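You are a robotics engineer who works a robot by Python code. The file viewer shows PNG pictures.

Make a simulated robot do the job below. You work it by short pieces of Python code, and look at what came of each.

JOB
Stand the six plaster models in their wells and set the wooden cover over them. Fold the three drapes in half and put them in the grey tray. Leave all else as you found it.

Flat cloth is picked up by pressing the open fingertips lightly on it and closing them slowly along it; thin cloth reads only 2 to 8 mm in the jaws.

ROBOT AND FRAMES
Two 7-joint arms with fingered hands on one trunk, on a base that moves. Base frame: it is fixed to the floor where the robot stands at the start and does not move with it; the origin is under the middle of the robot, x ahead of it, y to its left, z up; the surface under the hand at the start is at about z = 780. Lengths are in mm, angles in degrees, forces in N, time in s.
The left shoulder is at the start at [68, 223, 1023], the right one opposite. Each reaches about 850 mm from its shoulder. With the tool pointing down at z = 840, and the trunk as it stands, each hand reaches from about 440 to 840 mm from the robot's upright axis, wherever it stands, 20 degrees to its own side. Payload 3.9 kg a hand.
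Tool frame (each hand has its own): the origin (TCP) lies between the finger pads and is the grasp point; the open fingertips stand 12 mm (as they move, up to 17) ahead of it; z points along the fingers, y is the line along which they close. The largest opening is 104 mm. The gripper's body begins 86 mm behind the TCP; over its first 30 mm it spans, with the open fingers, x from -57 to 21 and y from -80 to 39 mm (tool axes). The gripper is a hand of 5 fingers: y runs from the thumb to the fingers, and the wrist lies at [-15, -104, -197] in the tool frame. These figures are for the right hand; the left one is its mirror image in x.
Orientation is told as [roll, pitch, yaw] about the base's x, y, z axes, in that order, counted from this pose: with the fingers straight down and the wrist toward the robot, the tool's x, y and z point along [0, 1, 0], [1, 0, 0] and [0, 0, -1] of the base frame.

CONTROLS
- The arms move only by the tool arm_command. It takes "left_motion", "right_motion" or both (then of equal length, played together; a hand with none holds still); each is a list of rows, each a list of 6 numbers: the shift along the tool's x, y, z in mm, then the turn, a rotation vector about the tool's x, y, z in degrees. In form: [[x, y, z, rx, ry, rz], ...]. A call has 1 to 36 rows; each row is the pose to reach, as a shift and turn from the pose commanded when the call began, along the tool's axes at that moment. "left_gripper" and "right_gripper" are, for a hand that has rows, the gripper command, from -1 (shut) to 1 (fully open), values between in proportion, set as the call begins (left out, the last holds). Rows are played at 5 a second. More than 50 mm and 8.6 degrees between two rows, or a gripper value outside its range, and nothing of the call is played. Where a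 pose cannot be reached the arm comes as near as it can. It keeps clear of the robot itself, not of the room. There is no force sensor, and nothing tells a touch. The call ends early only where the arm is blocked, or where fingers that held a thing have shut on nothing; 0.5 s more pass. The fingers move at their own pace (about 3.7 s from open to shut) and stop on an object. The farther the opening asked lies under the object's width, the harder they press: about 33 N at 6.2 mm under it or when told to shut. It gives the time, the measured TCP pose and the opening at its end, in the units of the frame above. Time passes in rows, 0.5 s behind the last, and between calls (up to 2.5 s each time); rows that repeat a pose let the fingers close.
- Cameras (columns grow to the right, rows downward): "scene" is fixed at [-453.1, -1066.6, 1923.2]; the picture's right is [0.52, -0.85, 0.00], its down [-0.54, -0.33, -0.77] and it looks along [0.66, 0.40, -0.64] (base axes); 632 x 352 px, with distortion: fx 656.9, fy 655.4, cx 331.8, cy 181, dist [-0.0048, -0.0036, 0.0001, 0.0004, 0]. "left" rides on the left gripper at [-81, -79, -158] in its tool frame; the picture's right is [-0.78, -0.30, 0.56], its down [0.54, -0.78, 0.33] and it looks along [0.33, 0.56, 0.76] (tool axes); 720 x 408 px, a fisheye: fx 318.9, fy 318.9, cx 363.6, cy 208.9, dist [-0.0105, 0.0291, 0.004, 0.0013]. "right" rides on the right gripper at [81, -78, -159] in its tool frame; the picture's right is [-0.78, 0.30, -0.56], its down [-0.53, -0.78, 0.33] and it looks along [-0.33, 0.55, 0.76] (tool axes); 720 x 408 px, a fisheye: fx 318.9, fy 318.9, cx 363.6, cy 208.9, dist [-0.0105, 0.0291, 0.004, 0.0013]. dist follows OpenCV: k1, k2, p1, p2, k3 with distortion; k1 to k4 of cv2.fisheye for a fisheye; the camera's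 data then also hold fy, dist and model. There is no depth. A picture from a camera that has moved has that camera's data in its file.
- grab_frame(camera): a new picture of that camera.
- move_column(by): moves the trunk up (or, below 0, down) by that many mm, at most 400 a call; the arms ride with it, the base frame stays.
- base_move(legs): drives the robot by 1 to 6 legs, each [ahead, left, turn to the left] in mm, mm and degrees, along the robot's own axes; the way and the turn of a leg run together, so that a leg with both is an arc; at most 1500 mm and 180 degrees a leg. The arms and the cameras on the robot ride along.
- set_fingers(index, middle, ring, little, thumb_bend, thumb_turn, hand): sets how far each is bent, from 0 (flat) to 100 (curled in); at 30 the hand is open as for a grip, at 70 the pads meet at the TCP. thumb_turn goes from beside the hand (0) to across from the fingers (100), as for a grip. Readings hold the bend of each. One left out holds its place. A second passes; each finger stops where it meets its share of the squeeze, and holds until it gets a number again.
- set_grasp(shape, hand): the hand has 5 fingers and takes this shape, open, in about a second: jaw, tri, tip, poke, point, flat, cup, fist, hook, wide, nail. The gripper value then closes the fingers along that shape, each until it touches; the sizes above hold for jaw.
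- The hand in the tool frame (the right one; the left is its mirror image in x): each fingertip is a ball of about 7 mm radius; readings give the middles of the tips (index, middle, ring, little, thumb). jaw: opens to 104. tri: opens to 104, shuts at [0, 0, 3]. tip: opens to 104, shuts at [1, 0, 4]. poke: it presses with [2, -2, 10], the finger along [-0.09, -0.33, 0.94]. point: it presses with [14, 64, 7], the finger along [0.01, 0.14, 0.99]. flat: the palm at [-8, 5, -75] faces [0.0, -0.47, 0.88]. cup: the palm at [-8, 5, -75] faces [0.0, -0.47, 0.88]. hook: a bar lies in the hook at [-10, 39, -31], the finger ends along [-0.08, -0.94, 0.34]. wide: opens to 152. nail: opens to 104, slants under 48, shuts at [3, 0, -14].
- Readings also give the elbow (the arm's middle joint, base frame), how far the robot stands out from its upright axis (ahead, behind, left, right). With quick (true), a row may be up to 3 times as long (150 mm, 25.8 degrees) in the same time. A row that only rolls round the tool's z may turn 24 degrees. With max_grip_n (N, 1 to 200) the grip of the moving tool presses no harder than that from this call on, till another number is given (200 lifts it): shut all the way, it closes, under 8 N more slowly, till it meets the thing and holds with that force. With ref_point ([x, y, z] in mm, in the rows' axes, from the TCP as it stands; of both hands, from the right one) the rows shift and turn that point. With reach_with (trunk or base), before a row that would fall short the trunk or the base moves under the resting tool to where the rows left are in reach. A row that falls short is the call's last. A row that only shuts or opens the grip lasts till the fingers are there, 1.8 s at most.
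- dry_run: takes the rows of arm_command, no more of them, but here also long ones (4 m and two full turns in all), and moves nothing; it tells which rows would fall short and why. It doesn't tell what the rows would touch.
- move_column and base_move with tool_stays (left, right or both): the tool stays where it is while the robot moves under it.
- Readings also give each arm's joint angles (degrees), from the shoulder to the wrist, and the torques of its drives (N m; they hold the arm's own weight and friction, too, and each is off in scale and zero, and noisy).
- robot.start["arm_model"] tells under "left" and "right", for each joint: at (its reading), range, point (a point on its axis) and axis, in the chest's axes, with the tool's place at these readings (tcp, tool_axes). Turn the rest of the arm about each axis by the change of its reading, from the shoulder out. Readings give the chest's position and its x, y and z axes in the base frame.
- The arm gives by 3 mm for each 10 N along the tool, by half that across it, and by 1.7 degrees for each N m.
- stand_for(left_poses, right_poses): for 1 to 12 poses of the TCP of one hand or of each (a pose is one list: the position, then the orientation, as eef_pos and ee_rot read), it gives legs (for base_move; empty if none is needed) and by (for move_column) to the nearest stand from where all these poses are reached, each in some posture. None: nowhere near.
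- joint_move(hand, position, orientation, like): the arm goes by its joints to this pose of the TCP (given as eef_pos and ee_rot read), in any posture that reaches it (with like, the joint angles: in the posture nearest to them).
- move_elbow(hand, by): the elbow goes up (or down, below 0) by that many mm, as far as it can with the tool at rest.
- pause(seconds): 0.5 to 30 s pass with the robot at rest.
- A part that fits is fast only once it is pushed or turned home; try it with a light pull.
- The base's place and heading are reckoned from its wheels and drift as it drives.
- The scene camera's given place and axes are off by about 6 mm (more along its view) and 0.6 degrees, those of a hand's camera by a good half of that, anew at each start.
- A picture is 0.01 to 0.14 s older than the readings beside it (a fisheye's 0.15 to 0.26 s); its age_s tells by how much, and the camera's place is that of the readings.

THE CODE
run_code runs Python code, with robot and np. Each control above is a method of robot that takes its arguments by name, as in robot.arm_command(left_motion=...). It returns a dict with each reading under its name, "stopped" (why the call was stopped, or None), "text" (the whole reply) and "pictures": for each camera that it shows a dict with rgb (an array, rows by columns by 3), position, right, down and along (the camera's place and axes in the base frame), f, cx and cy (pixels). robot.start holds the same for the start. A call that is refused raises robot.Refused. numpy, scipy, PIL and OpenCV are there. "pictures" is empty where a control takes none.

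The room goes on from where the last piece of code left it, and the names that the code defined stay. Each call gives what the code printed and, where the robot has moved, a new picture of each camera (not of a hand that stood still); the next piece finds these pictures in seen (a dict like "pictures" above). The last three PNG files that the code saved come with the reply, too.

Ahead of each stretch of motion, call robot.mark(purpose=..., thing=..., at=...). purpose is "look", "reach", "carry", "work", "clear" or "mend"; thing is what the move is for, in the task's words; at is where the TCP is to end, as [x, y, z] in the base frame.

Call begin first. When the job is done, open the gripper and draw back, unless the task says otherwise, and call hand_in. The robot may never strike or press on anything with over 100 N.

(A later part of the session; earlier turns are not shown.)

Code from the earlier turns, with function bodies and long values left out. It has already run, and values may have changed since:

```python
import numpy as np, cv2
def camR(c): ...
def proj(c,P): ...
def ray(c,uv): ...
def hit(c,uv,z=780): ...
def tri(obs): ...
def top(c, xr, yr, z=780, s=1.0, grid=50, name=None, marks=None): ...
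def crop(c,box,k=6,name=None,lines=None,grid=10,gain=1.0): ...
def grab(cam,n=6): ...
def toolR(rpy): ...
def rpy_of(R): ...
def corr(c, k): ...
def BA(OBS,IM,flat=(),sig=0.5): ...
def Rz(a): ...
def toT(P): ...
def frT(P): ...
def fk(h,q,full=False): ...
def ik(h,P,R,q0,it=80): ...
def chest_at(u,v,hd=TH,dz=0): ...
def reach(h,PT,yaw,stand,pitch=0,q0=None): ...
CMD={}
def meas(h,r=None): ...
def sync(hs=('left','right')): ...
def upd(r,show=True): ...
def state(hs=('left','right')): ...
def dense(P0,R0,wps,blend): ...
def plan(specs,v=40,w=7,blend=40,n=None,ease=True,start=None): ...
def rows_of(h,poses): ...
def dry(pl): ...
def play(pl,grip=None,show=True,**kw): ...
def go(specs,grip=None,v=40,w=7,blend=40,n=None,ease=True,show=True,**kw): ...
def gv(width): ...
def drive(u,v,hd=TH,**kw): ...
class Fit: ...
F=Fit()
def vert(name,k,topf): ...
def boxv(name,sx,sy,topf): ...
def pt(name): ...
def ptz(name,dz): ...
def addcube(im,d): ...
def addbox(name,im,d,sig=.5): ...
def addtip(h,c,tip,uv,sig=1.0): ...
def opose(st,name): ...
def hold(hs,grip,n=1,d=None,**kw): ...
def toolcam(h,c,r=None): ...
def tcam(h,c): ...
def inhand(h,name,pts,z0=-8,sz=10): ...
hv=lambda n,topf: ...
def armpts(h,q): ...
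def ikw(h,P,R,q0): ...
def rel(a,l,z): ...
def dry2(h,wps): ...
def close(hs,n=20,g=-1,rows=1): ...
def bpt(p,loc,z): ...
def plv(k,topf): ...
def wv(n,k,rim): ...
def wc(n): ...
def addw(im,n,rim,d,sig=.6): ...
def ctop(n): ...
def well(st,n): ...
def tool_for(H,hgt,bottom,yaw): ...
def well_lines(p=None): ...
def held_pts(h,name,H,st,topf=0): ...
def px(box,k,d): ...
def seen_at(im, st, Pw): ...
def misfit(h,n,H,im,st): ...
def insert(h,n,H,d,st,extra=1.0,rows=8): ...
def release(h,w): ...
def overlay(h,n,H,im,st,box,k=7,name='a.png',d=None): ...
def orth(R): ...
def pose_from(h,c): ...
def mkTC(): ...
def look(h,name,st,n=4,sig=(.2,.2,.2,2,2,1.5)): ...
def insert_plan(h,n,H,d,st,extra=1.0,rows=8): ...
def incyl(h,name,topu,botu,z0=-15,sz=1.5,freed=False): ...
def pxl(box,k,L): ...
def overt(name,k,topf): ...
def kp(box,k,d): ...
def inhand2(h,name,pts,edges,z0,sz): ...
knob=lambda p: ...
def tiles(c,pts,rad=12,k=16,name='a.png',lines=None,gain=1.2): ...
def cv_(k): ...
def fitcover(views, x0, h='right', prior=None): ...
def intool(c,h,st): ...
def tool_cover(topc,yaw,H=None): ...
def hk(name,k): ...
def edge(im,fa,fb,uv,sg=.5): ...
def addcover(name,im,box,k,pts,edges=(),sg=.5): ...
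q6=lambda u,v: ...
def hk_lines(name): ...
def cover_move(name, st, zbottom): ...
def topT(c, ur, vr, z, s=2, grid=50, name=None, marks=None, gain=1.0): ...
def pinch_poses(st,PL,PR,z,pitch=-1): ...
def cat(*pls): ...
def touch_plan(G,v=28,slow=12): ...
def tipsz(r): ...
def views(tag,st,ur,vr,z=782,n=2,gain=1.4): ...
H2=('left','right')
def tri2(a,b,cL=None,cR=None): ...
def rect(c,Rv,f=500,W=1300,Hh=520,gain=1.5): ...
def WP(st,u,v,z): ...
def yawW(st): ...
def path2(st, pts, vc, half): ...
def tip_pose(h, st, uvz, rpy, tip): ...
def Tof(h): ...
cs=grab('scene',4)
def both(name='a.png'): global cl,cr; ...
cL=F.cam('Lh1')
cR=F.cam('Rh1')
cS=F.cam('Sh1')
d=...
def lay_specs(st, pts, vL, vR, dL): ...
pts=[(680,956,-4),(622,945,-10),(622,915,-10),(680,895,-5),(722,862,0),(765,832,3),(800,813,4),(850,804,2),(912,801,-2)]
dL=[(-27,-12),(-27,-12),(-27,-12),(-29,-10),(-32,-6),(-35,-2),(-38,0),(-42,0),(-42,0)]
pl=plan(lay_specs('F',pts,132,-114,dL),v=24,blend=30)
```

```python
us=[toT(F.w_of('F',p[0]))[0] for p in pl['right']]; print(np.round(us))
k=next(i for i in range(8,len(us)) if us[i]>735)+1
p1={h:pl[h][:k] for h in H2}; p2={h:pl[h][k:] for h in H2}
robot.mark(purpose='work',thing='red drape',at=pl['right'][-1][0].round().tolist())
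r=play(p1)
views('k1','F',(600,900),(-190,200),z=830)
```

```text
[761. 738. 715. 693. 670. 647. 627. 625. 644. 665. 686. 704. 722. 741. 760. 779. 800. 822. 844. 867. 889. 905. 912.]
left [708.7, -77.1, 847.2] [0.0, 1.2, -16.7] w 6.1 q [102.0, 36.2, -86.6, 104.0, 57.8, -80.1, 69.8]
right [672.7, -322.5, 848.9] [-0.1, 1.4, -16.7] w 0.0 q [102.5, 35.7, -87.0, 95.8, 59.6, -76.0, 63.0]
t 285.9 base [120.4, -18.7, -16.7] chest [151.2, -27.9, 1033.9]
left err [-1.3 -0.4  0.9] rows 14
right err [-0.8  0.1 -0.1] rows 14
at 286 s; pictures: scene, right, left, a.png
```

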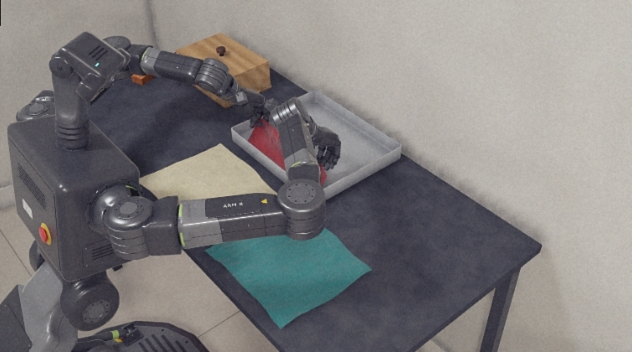

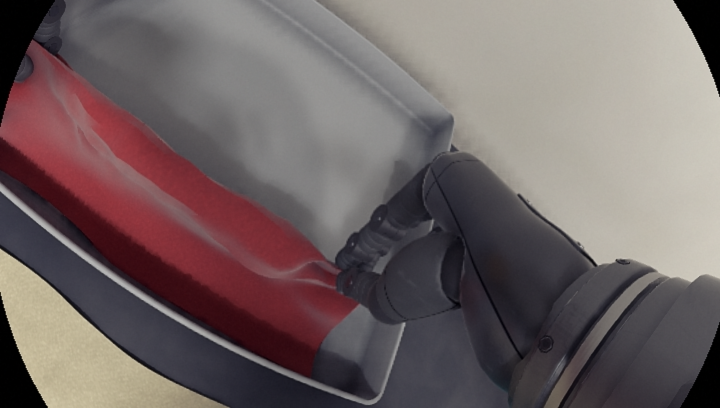

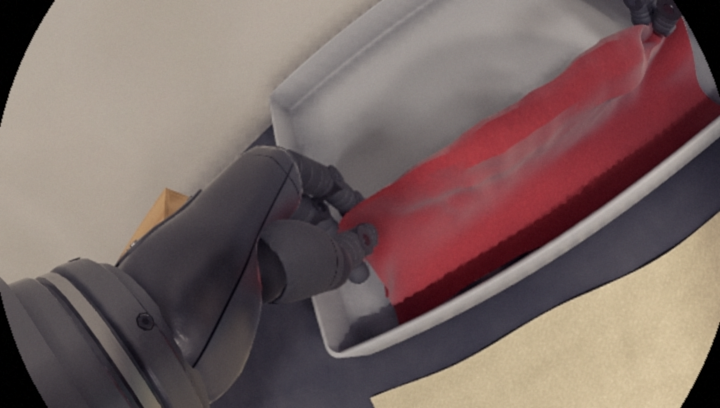

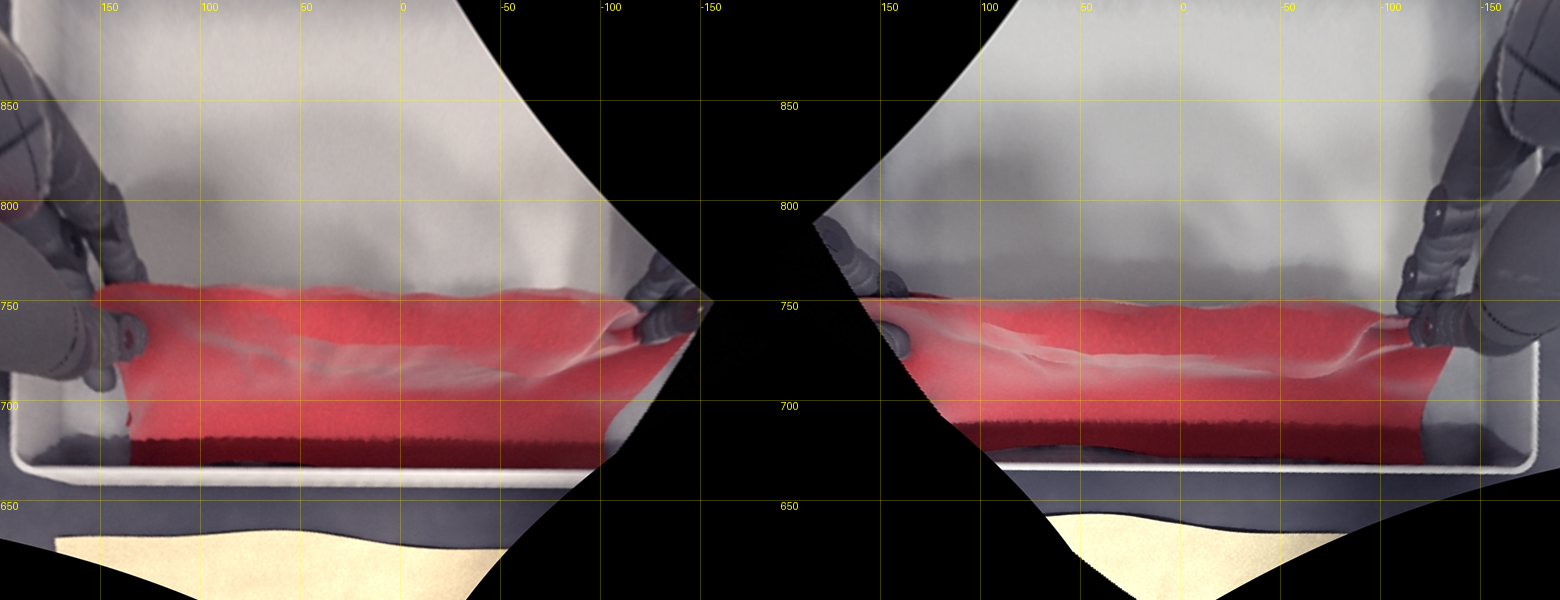

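```python
pl=plan(lay_specs('F',pts[5:],132,-114,dL[5:]),v=22,blend=30)
r=play(pl)
views('k2','F',(690,1000),(-190,200),z=787)
```

```text
left [867.4, -124.0, 802.2] [0.1, -2.0, -16.6] w 6.1 q [96.9, 18.0, -86.3, 57.6, 57.4, -60.6, 47.1]
right [838.2, -371.4, 801.8] [0.0, -1.6, -16.5] w 0.0 q [97.1, 9.5, -84.0, 34.9, 64.4, -54.9, 31.1]
t 288.6 base [120.3, -18.7, -16.7] chest [151.5, -27.7, 1034.0]
left err [-0.6  0.1  1.2] rows 11
right err [0.6 0.4 0.8] rows 11
at 289 s; pictures: scene, right, left, a.png
```

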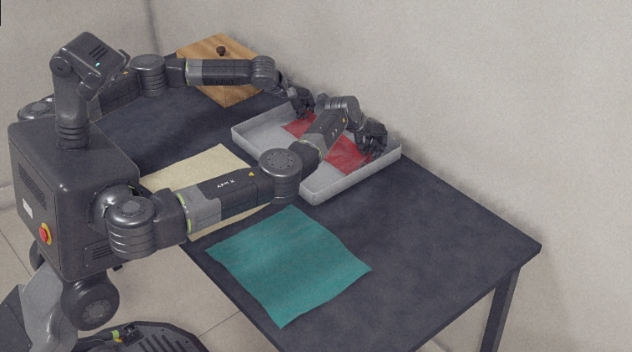

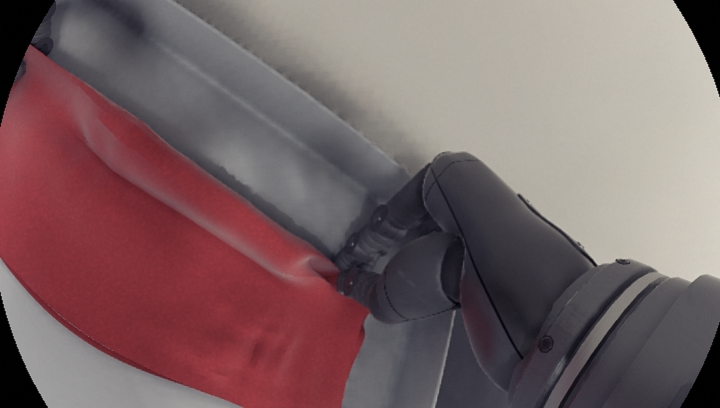

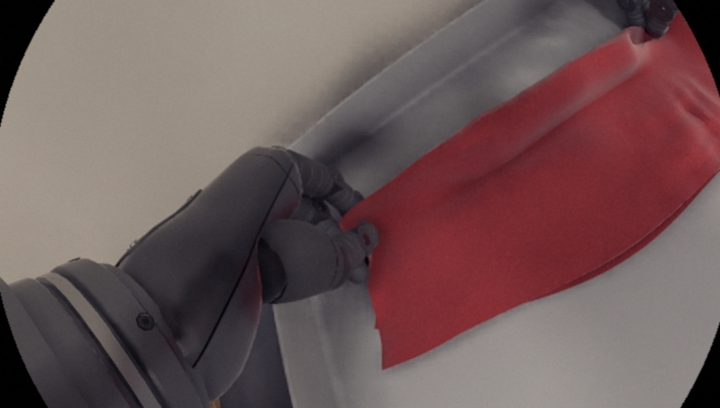

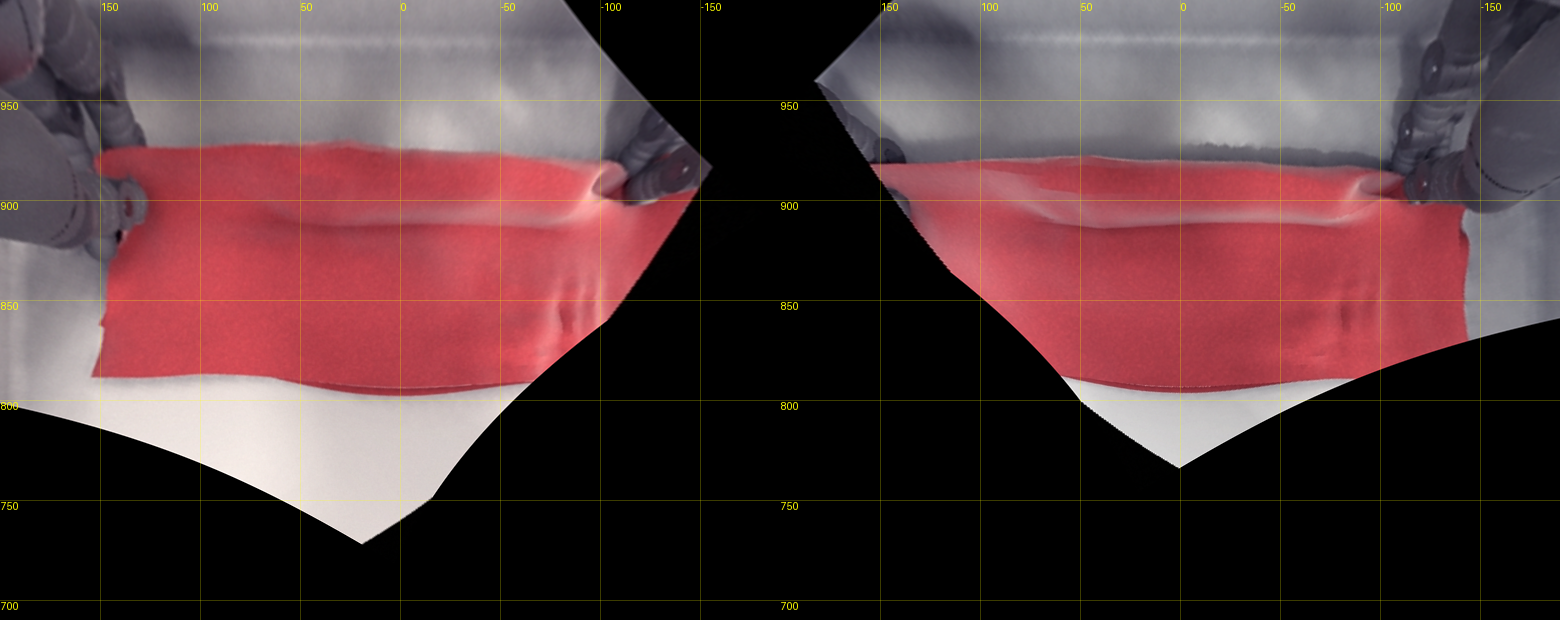

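```python
y=yawW('F')
pl=cat({h:[CMD[h]]*3 for h in H2},
       plan({'left':[(WP('F',890,133,812),[0,-4,y]),(WP('F',912,134,826),[0,-6,y])],
             'right':[(WP('F',914,-115,810),[0,-3,y]),(WP('F',914,-116,826),[0,-5,y])]},v=7,blend=10))
print(len(pl['left'])); print(dry(pl))
robot.mark(purpose='clear',thing='red drape',at=pl['right'][-1][0].round().tolist())
r=play(pl,grip={'left':gv(56),'right':gv(48)})
print(r['left_fingertips'],r['right_fingertips'])
views('k3','F',(690,1000),(-190,200),z=787)
```

```text
12
every row is in reach
left fingertips at the last pose, as now bent (base frame): [[935.0, -148.0, 827.0], [912.0, -125.0, 827.0], [930.0, -111.0, 829.0], [934.0, -98.0, 841.0], [923.0, -144.0, 834.0]]
right fingertips at the last pose, as now bent (base frame): [[842.0, -368.0, 822.0], [842.0, -382.0, 822.0], [830.0, -401.0, 825.0], [827.0, -416.0, 838.0], [829.0, -372.0, 822.0]]
left [909.3, -133.8, 827.3] [0.0, -5.9, -16.5] w 56.2 q [98.9, 12.2, -85.8, 43.8, 59.6, -55.1, 39.9]
right [838.4, -374.3, 826.7] [-0.2, -4.9, -16.5] w 49.0 q [98.6, 13.1, -84.4, 42.4, 61.1, -55.3, 36.0]
t 293.0 base [120.3, -18.7, -16.7] chest [151.9, -28.1, 1034.3]
left err [0.5 0.4 1.3] rows 12
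right err [-0.6 -0.   0.7] rows 12
[[-5.9, 34.7, 4.4], [11.0, 35.8, 3.3], [27.7, 35.1, 0.2], [41.8, 37.3, -11.3], [-0.7, -35.9, 3.1]] [[6.1, 31.7, 4.3], [-11.2, 32.0, 2.3], [-27.1, 31.2, -0.3], [-42.9, 33.3, -11.3], [-0.1, -31.8, 3.3]]
at 293 s; pictures: scene, right, left, a.png
```

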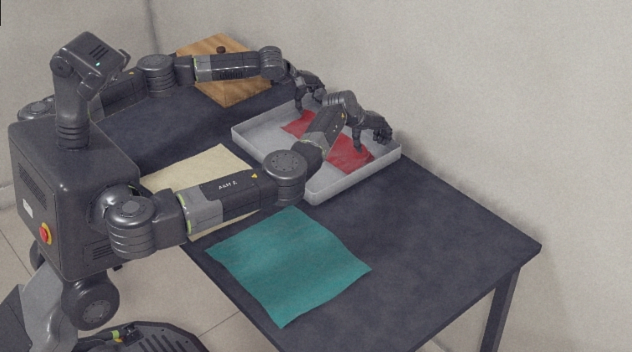

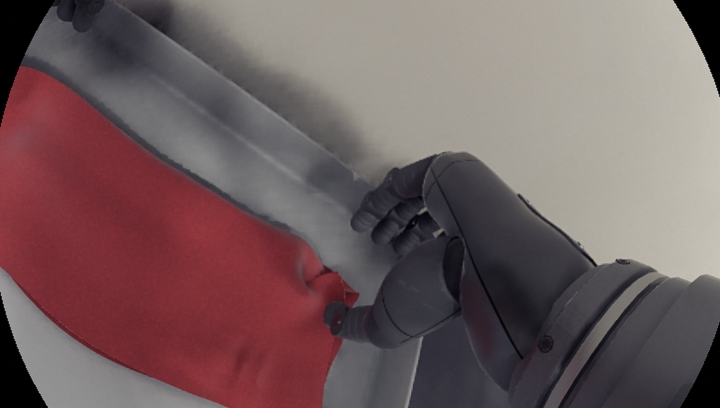

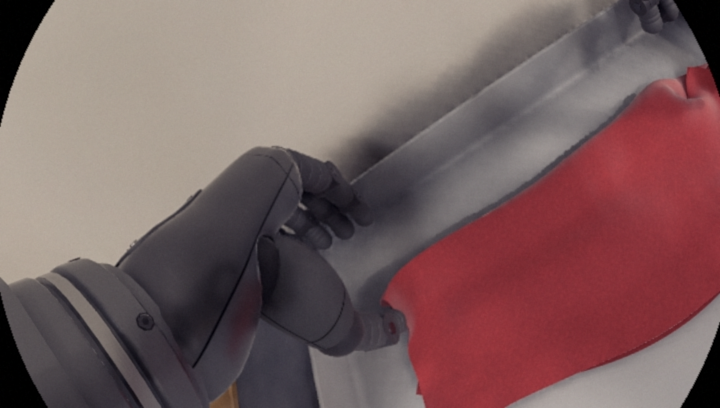

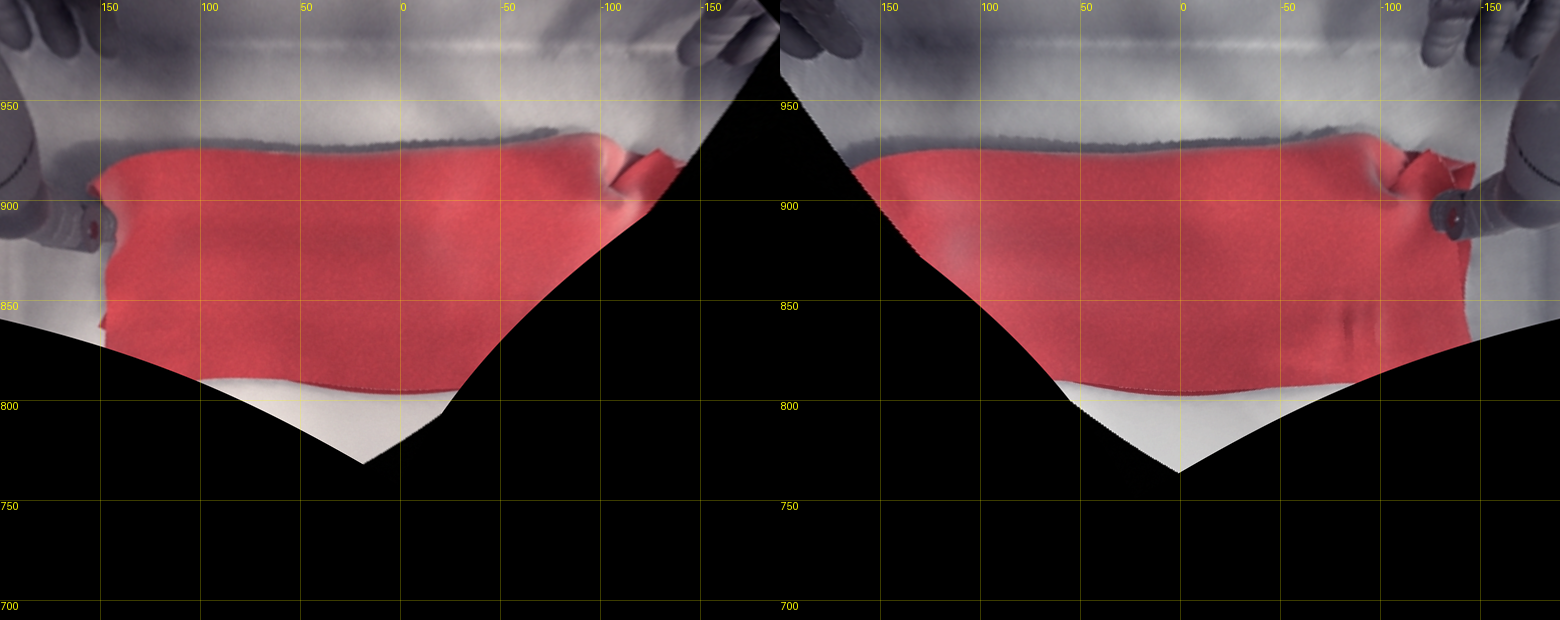

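```python
cL=F.cam('Lk3'); cR=F.cam('Rk3')
crop(cL,(320,240,480,408),6,'a.png',grid=20,gain=1.7); crop(cR,(260,210,400,370),6,'b.png',grid=20,gain=1.7)
cs=grab('scene',6); crop(cs,(270,85,400,185),9,'c.png',grid=0,gain=1.4)
```

```text
at 293 s; pictures: a.png, b.png, c.png
```

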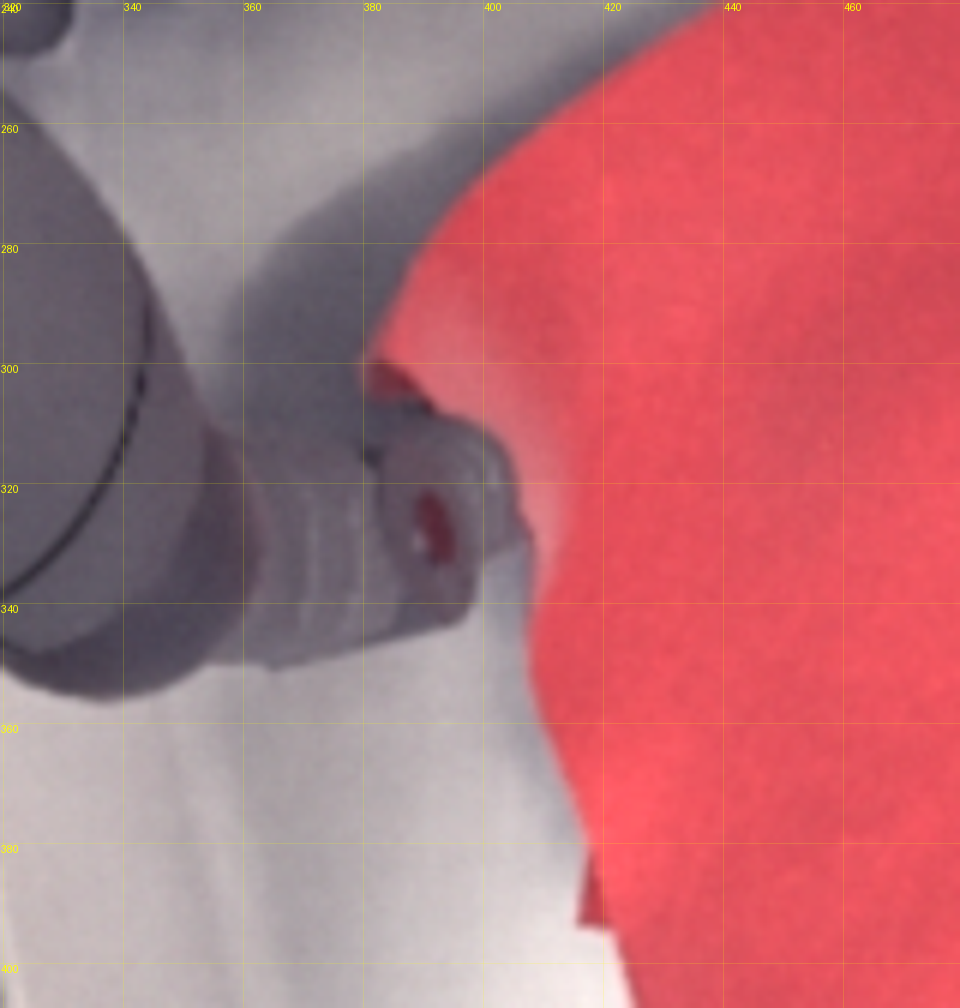

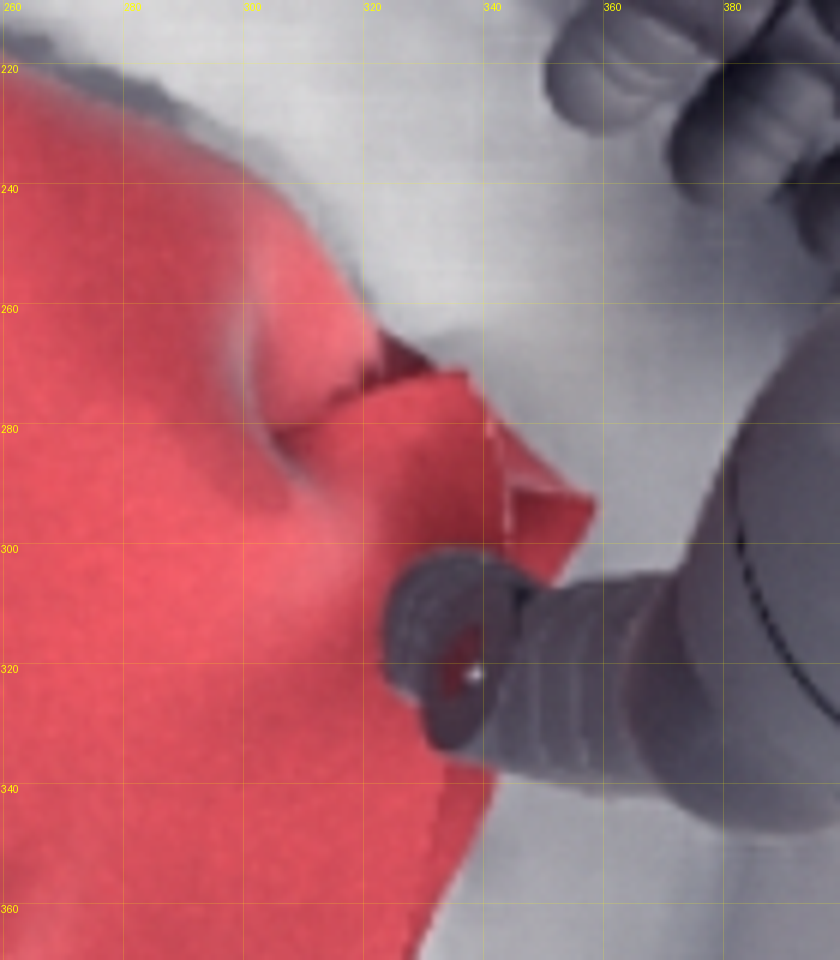

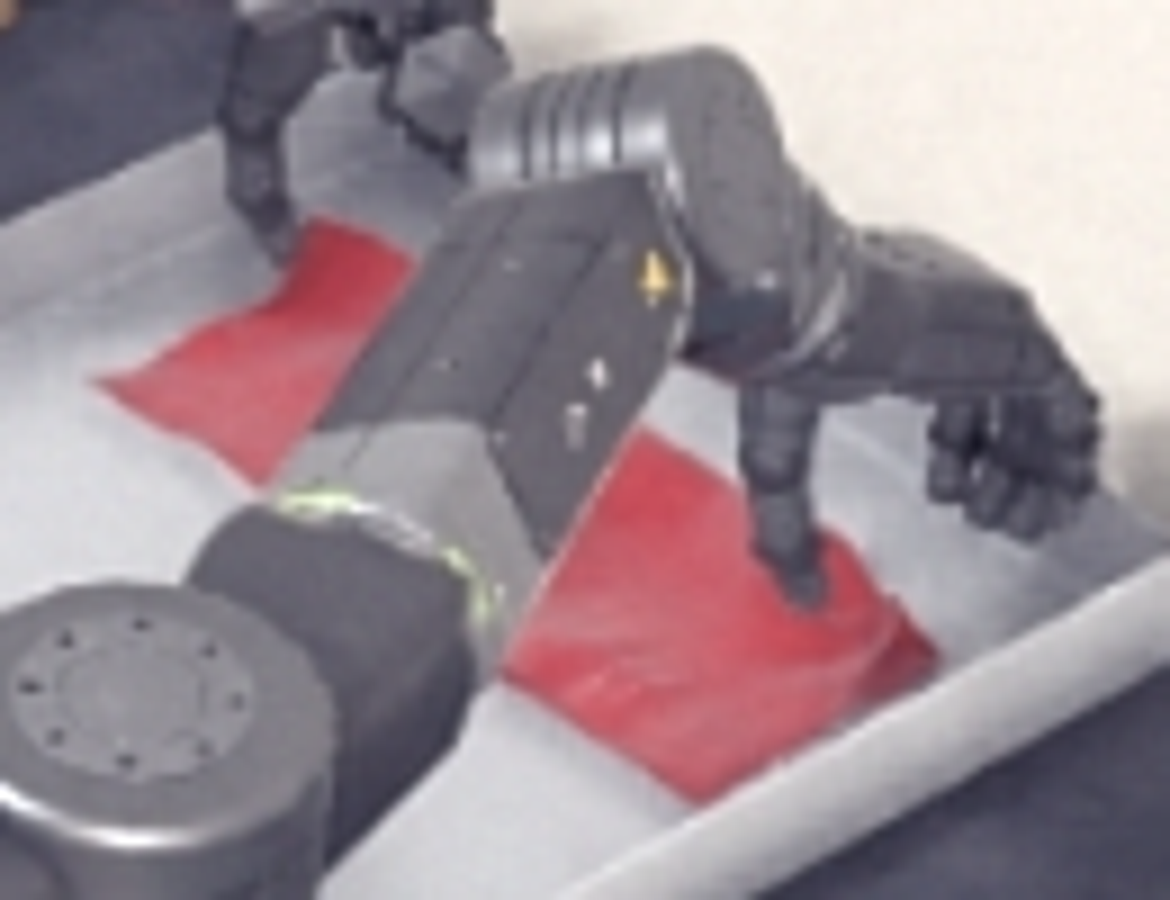

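```python
THB=np.array([0.7,-35.9,3.1])
def thumb_pose(h,st,u,v,zc,pitch,tip=THB): return tip_pose(h,st,(u,v,zc-7),[0,pitch,yawW(st)],tip)
wl=[thumb_pose('left','F',876,124,819,-14),thumb_pose('left','F',905,124,815,-23),thumb_pose('left','F',926,124,803,-26)]
pa=plan({'left':wl,'right':[(WP('F',880,-116,870),[0,-5,y]),(WP('F',830,-110,890),[0,-3,y])]},v=9,w=4,blend=12)
print(len(pa['left'])); print(dry(pa))
robot.mark(purpose='work',thing='red drape',at=pa['left'][-1][0].round().tolist())
r=play(pa)
views('k4','F',(690,1000),(-190,200),z=787)
```

```text
15
every row is in reach
left fingertips at the last pose, as now bent (base frame): [[979.0, -171.0, 835.0], [984.0, -154.0, 835.0], [987.0, -138.0, 839.0], [988.0, -123.0, 850.0], [919.0, -147.0, 805.0]]
right fingertips at the last pose, as now bent (base frame): [[793.0, -348.0, 888.0], [788.0, -364.0, 889.0], [783.0, -381.0, 892.0], [779.0, -395.0, 904.0], [730.0, -336.0, 886.0]]
left [948.9, -155.6, 823.4] [-0.2, -25.9, -16.5] w 56.2 q [94.8, 12.7, -90.7, 46.7, 33.5, -38.8, 63.7]
right [759.2, -344.6, 890.5] [-0.1, -3.0, -16.7] w 49.0 q [105.6, 26.3, -86.5, 73.6, 61.5, -69.5, 51.4]
t 297.1 base [120.3, -18.7, -16.7] chest [151.2, -28.1, 1035.2]
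left err [-0.3  0.4  1.9] rows 15
right err [-1.  -0.2  0.5] rows 15
at 297 s; pictures: scene, right, left, a.png
```

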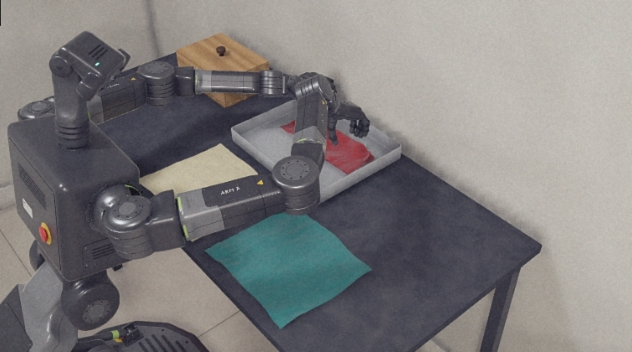

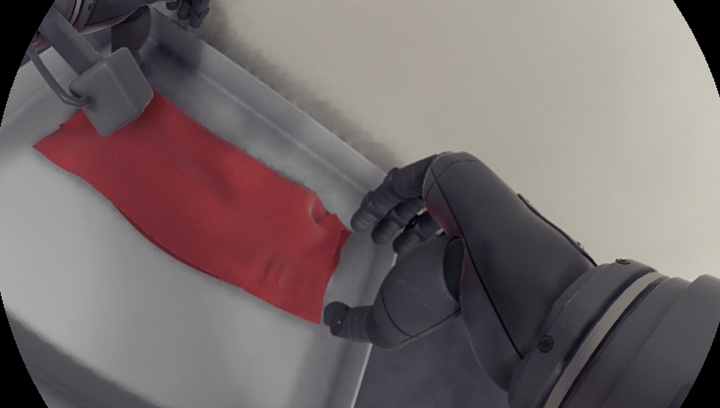

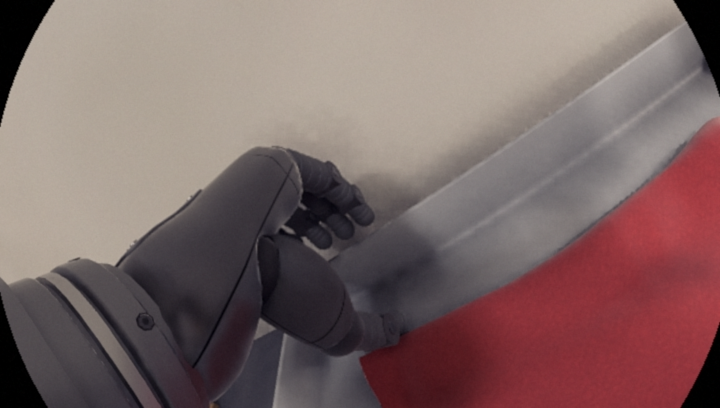

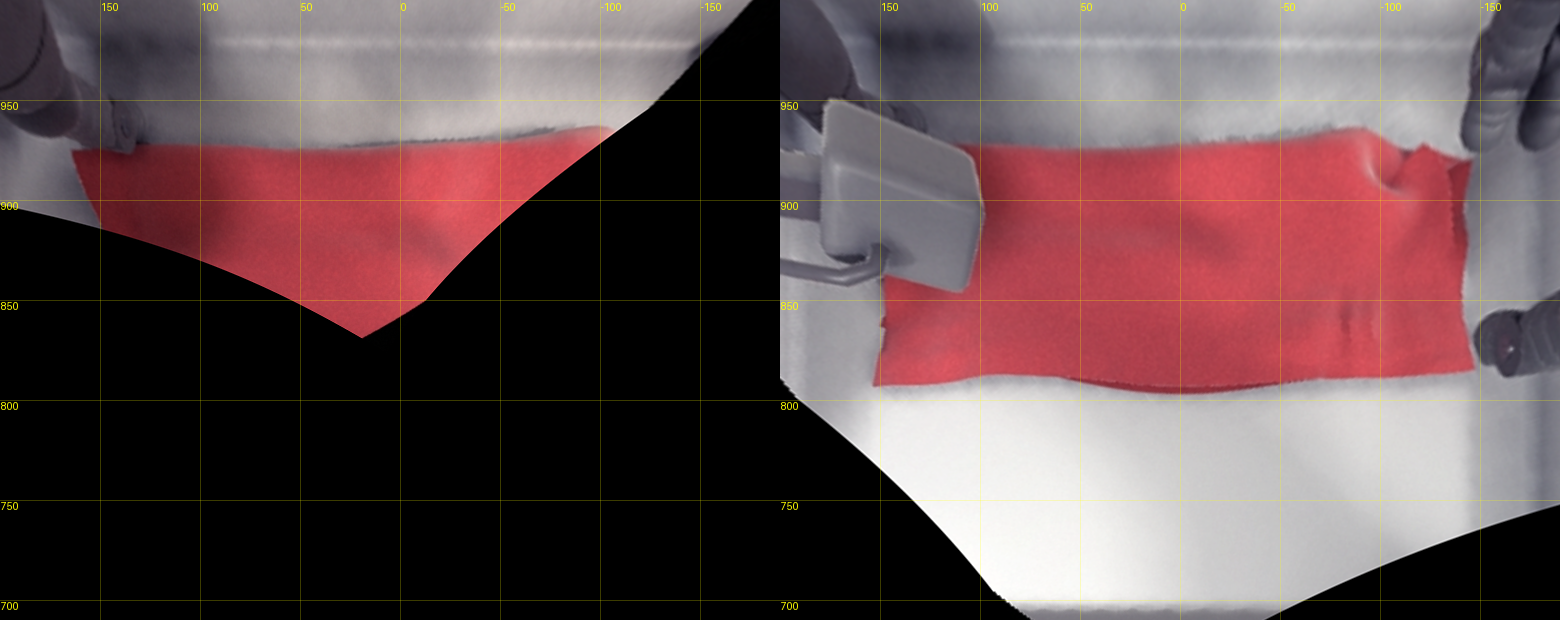

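```python
P0,_=Tof('left'); print(P0)
pa=plan({'left':[(WP('F',P0[0]-4,P0[1]+2,P0[2]+32),[0,-24,y]),(WP('F',900,190,885),[0,-12,y]),(WP('F',840,265,890),[0,-3,y])]},v=30,w=6,blend=25)
print(len(pa['left'])); print(dry(pa))
robot.mark(purpose='clear',thing='red drape',at=pa['left'][-1][0].round().tolist())
r=play(pa)
views('k5','F',(760,960),(-190,200),z=787,n=6)
cL=F.cam('Lk5'); uv=proj(cL,frT([865,150,787])[None])[0]; print(uv, toT(cL['position']))
x0,y0=int(uv[0])-80,int(uv[1])-80
crop(cL,(x0,y0,x0+160,y0+160),7,'b.png',grid=0,gain=1.7)
```

```text
[956.9 124.7 821.5]
10
every row is in reach
left fingertips at the last pose, as now bent (base frame): [[908.0, -3.0, 889.0], [913.0, 13.0, 889.0], [918.0, 29.0, 893.0], [923.0, 42.0, 906.0], [842.0, 22.0, 887.0]]
left [876.2, 12.7, 891.3] [0.0, -3.0, -16.4] w 56.2 q [104.6, 38.5, -84.7, 72.1, 66.5, -64.7, 38.0]
t 300.2 base [120.3, -18.7, -16.7] chest [151.2, -27.3, 1035.1]
left err [-1.3  0.8  1.3] rows 10
[537.3 198.5] [ 754.7  187.6 1043.6]
at 300 s; pictures: scene, left, a.png, b.png
```

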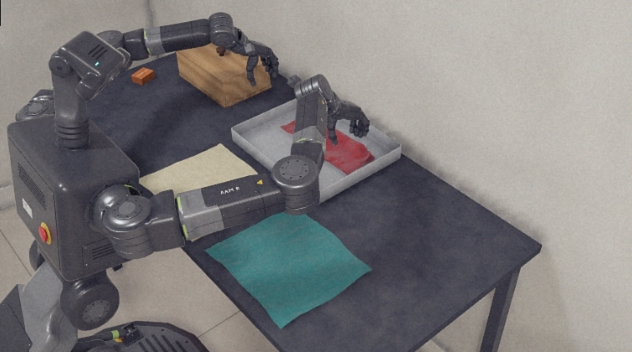

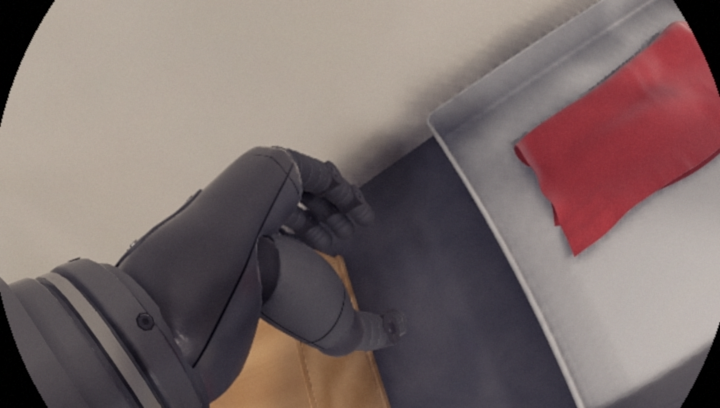

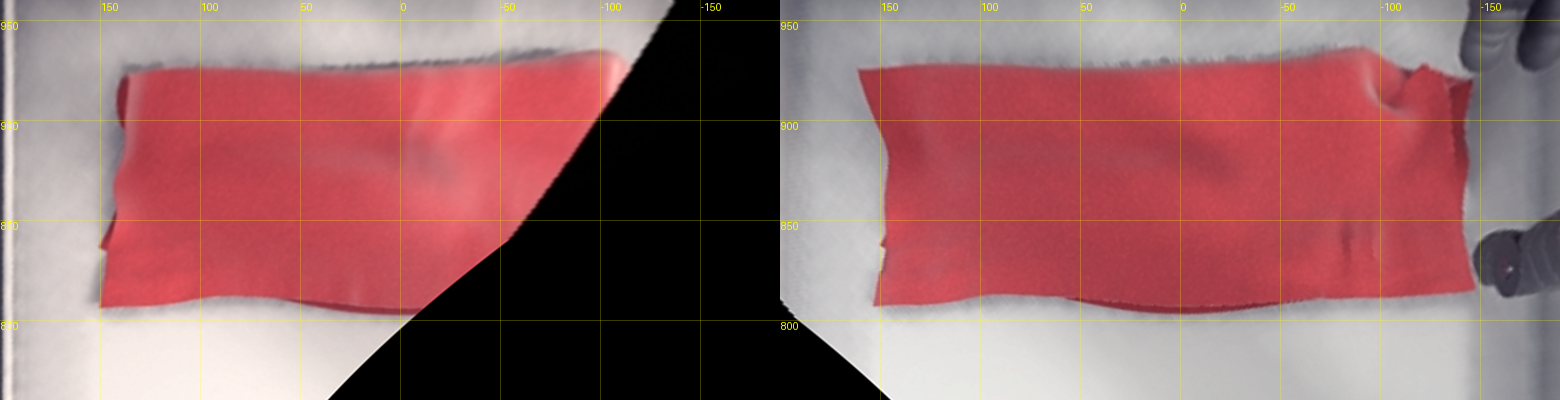

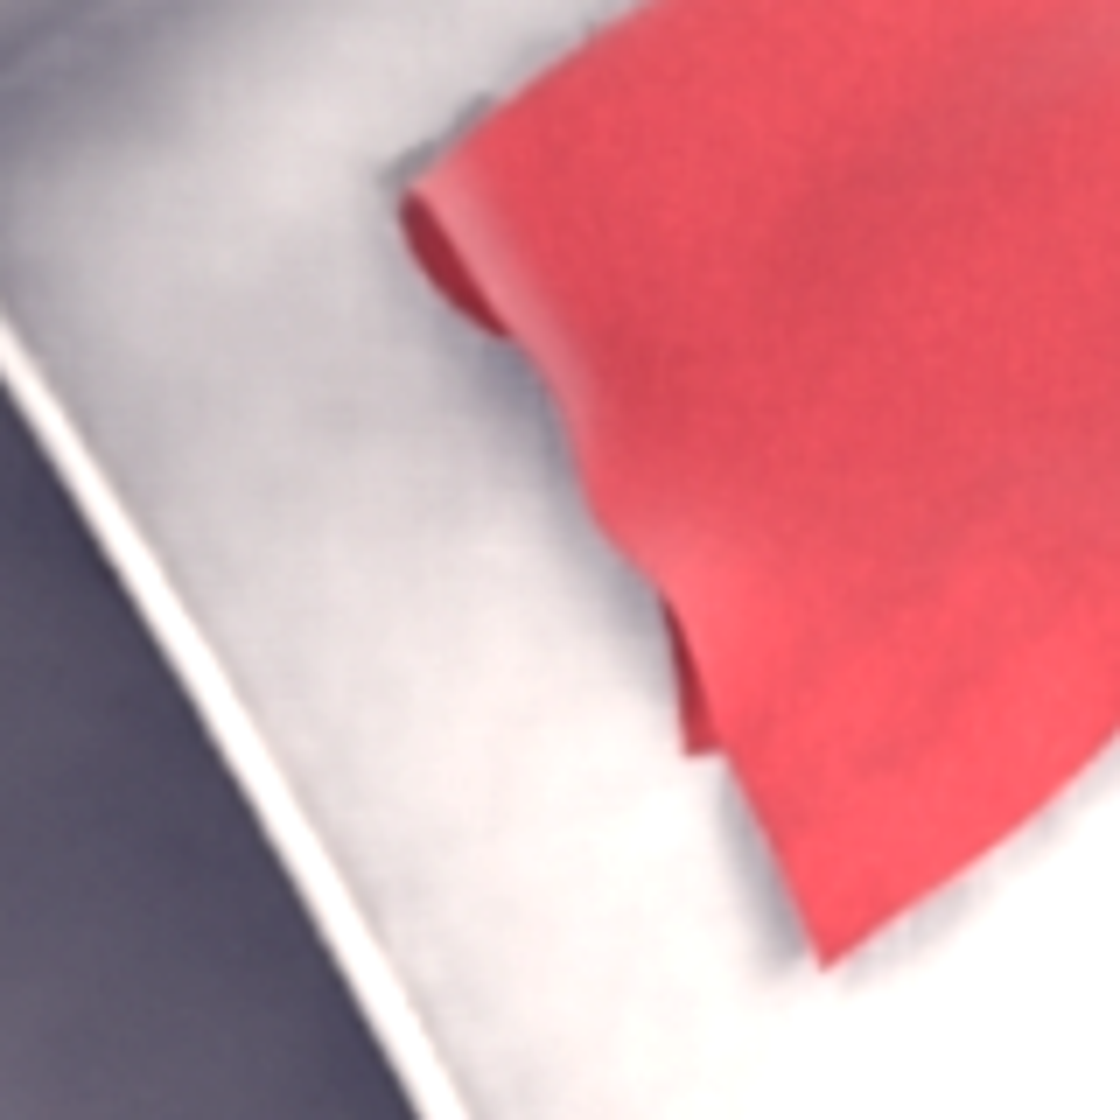

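```python
IDX=np.array([6.0,34.7,4.4])
def fing_pose(h,st,u,v,zlow,pitch,tip=IDX): return tip_pose(h,st,(u,v,zlow),[0,pitch,yawW(st)],tip)
pa=plan({'left':[fing_pose('left','F',865,170,865,6),fing_pose('left','F',868,112,825,10),fing_pose('left','F',880,110,800,10)]},v=28,w=6,blend=25,ease=False)
pb={'left':[fing_pose('left','F',u,110,z,10) for u,z in ((886,792),(890,788),(894,786.3),(900,786),(906,786),(912,786),(918,786),(920,786.2))]}
pl=cat(pa,pb); print(len(pl['left'])); print(dry(pl))
robot.mark(purpose='work',thing='red drape',at=pl['left'][-1][0].round().tolist())
r=play(pl); print(tipsz(r))
views('k6','F',(760,980),(-190,200),z=787,n=3)
```

```text
15
every row is in reach
left fingertips at the last pose, as now bent (base frame): [[910.0, -159.0, 795.0], [915.0, -143.0, 795.0], [920.0, -127.0, 799.0], [928.0, -115.0, 811.0], [844.0, -134.0, 808.0]]
left [878.3, -145.6, 805.2] [0.0, 9.7, -16.5] w 55.5 q [100.3, -5.2, -83.8, 10.2, 75.7, -63.6, 17.5]
t 303.6 base [120.3, -18.7, -16.7] chest [151.1, -28.4, 1034.2]
left err [-1.  -1.4  1.6] rows 15
left w 55.5 dz 1.6 tips (u,v,zlow) [[919.5, 108.6, 788.0], [920.7, 125.5, 788.9], [920.5, 142.2, 792.1], [850.1, 113.5, 801.2]]
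right w 49.0 dz 0.4 tips (u,v,zlow) [[860.7, -104.4, 880.8], [861.0, -121.7, 882.8], [860.0, -137.6, 885.4], [797.3, -110.7, 878.4]]
None
at 304 s; pictures: scene, left, a.png
```

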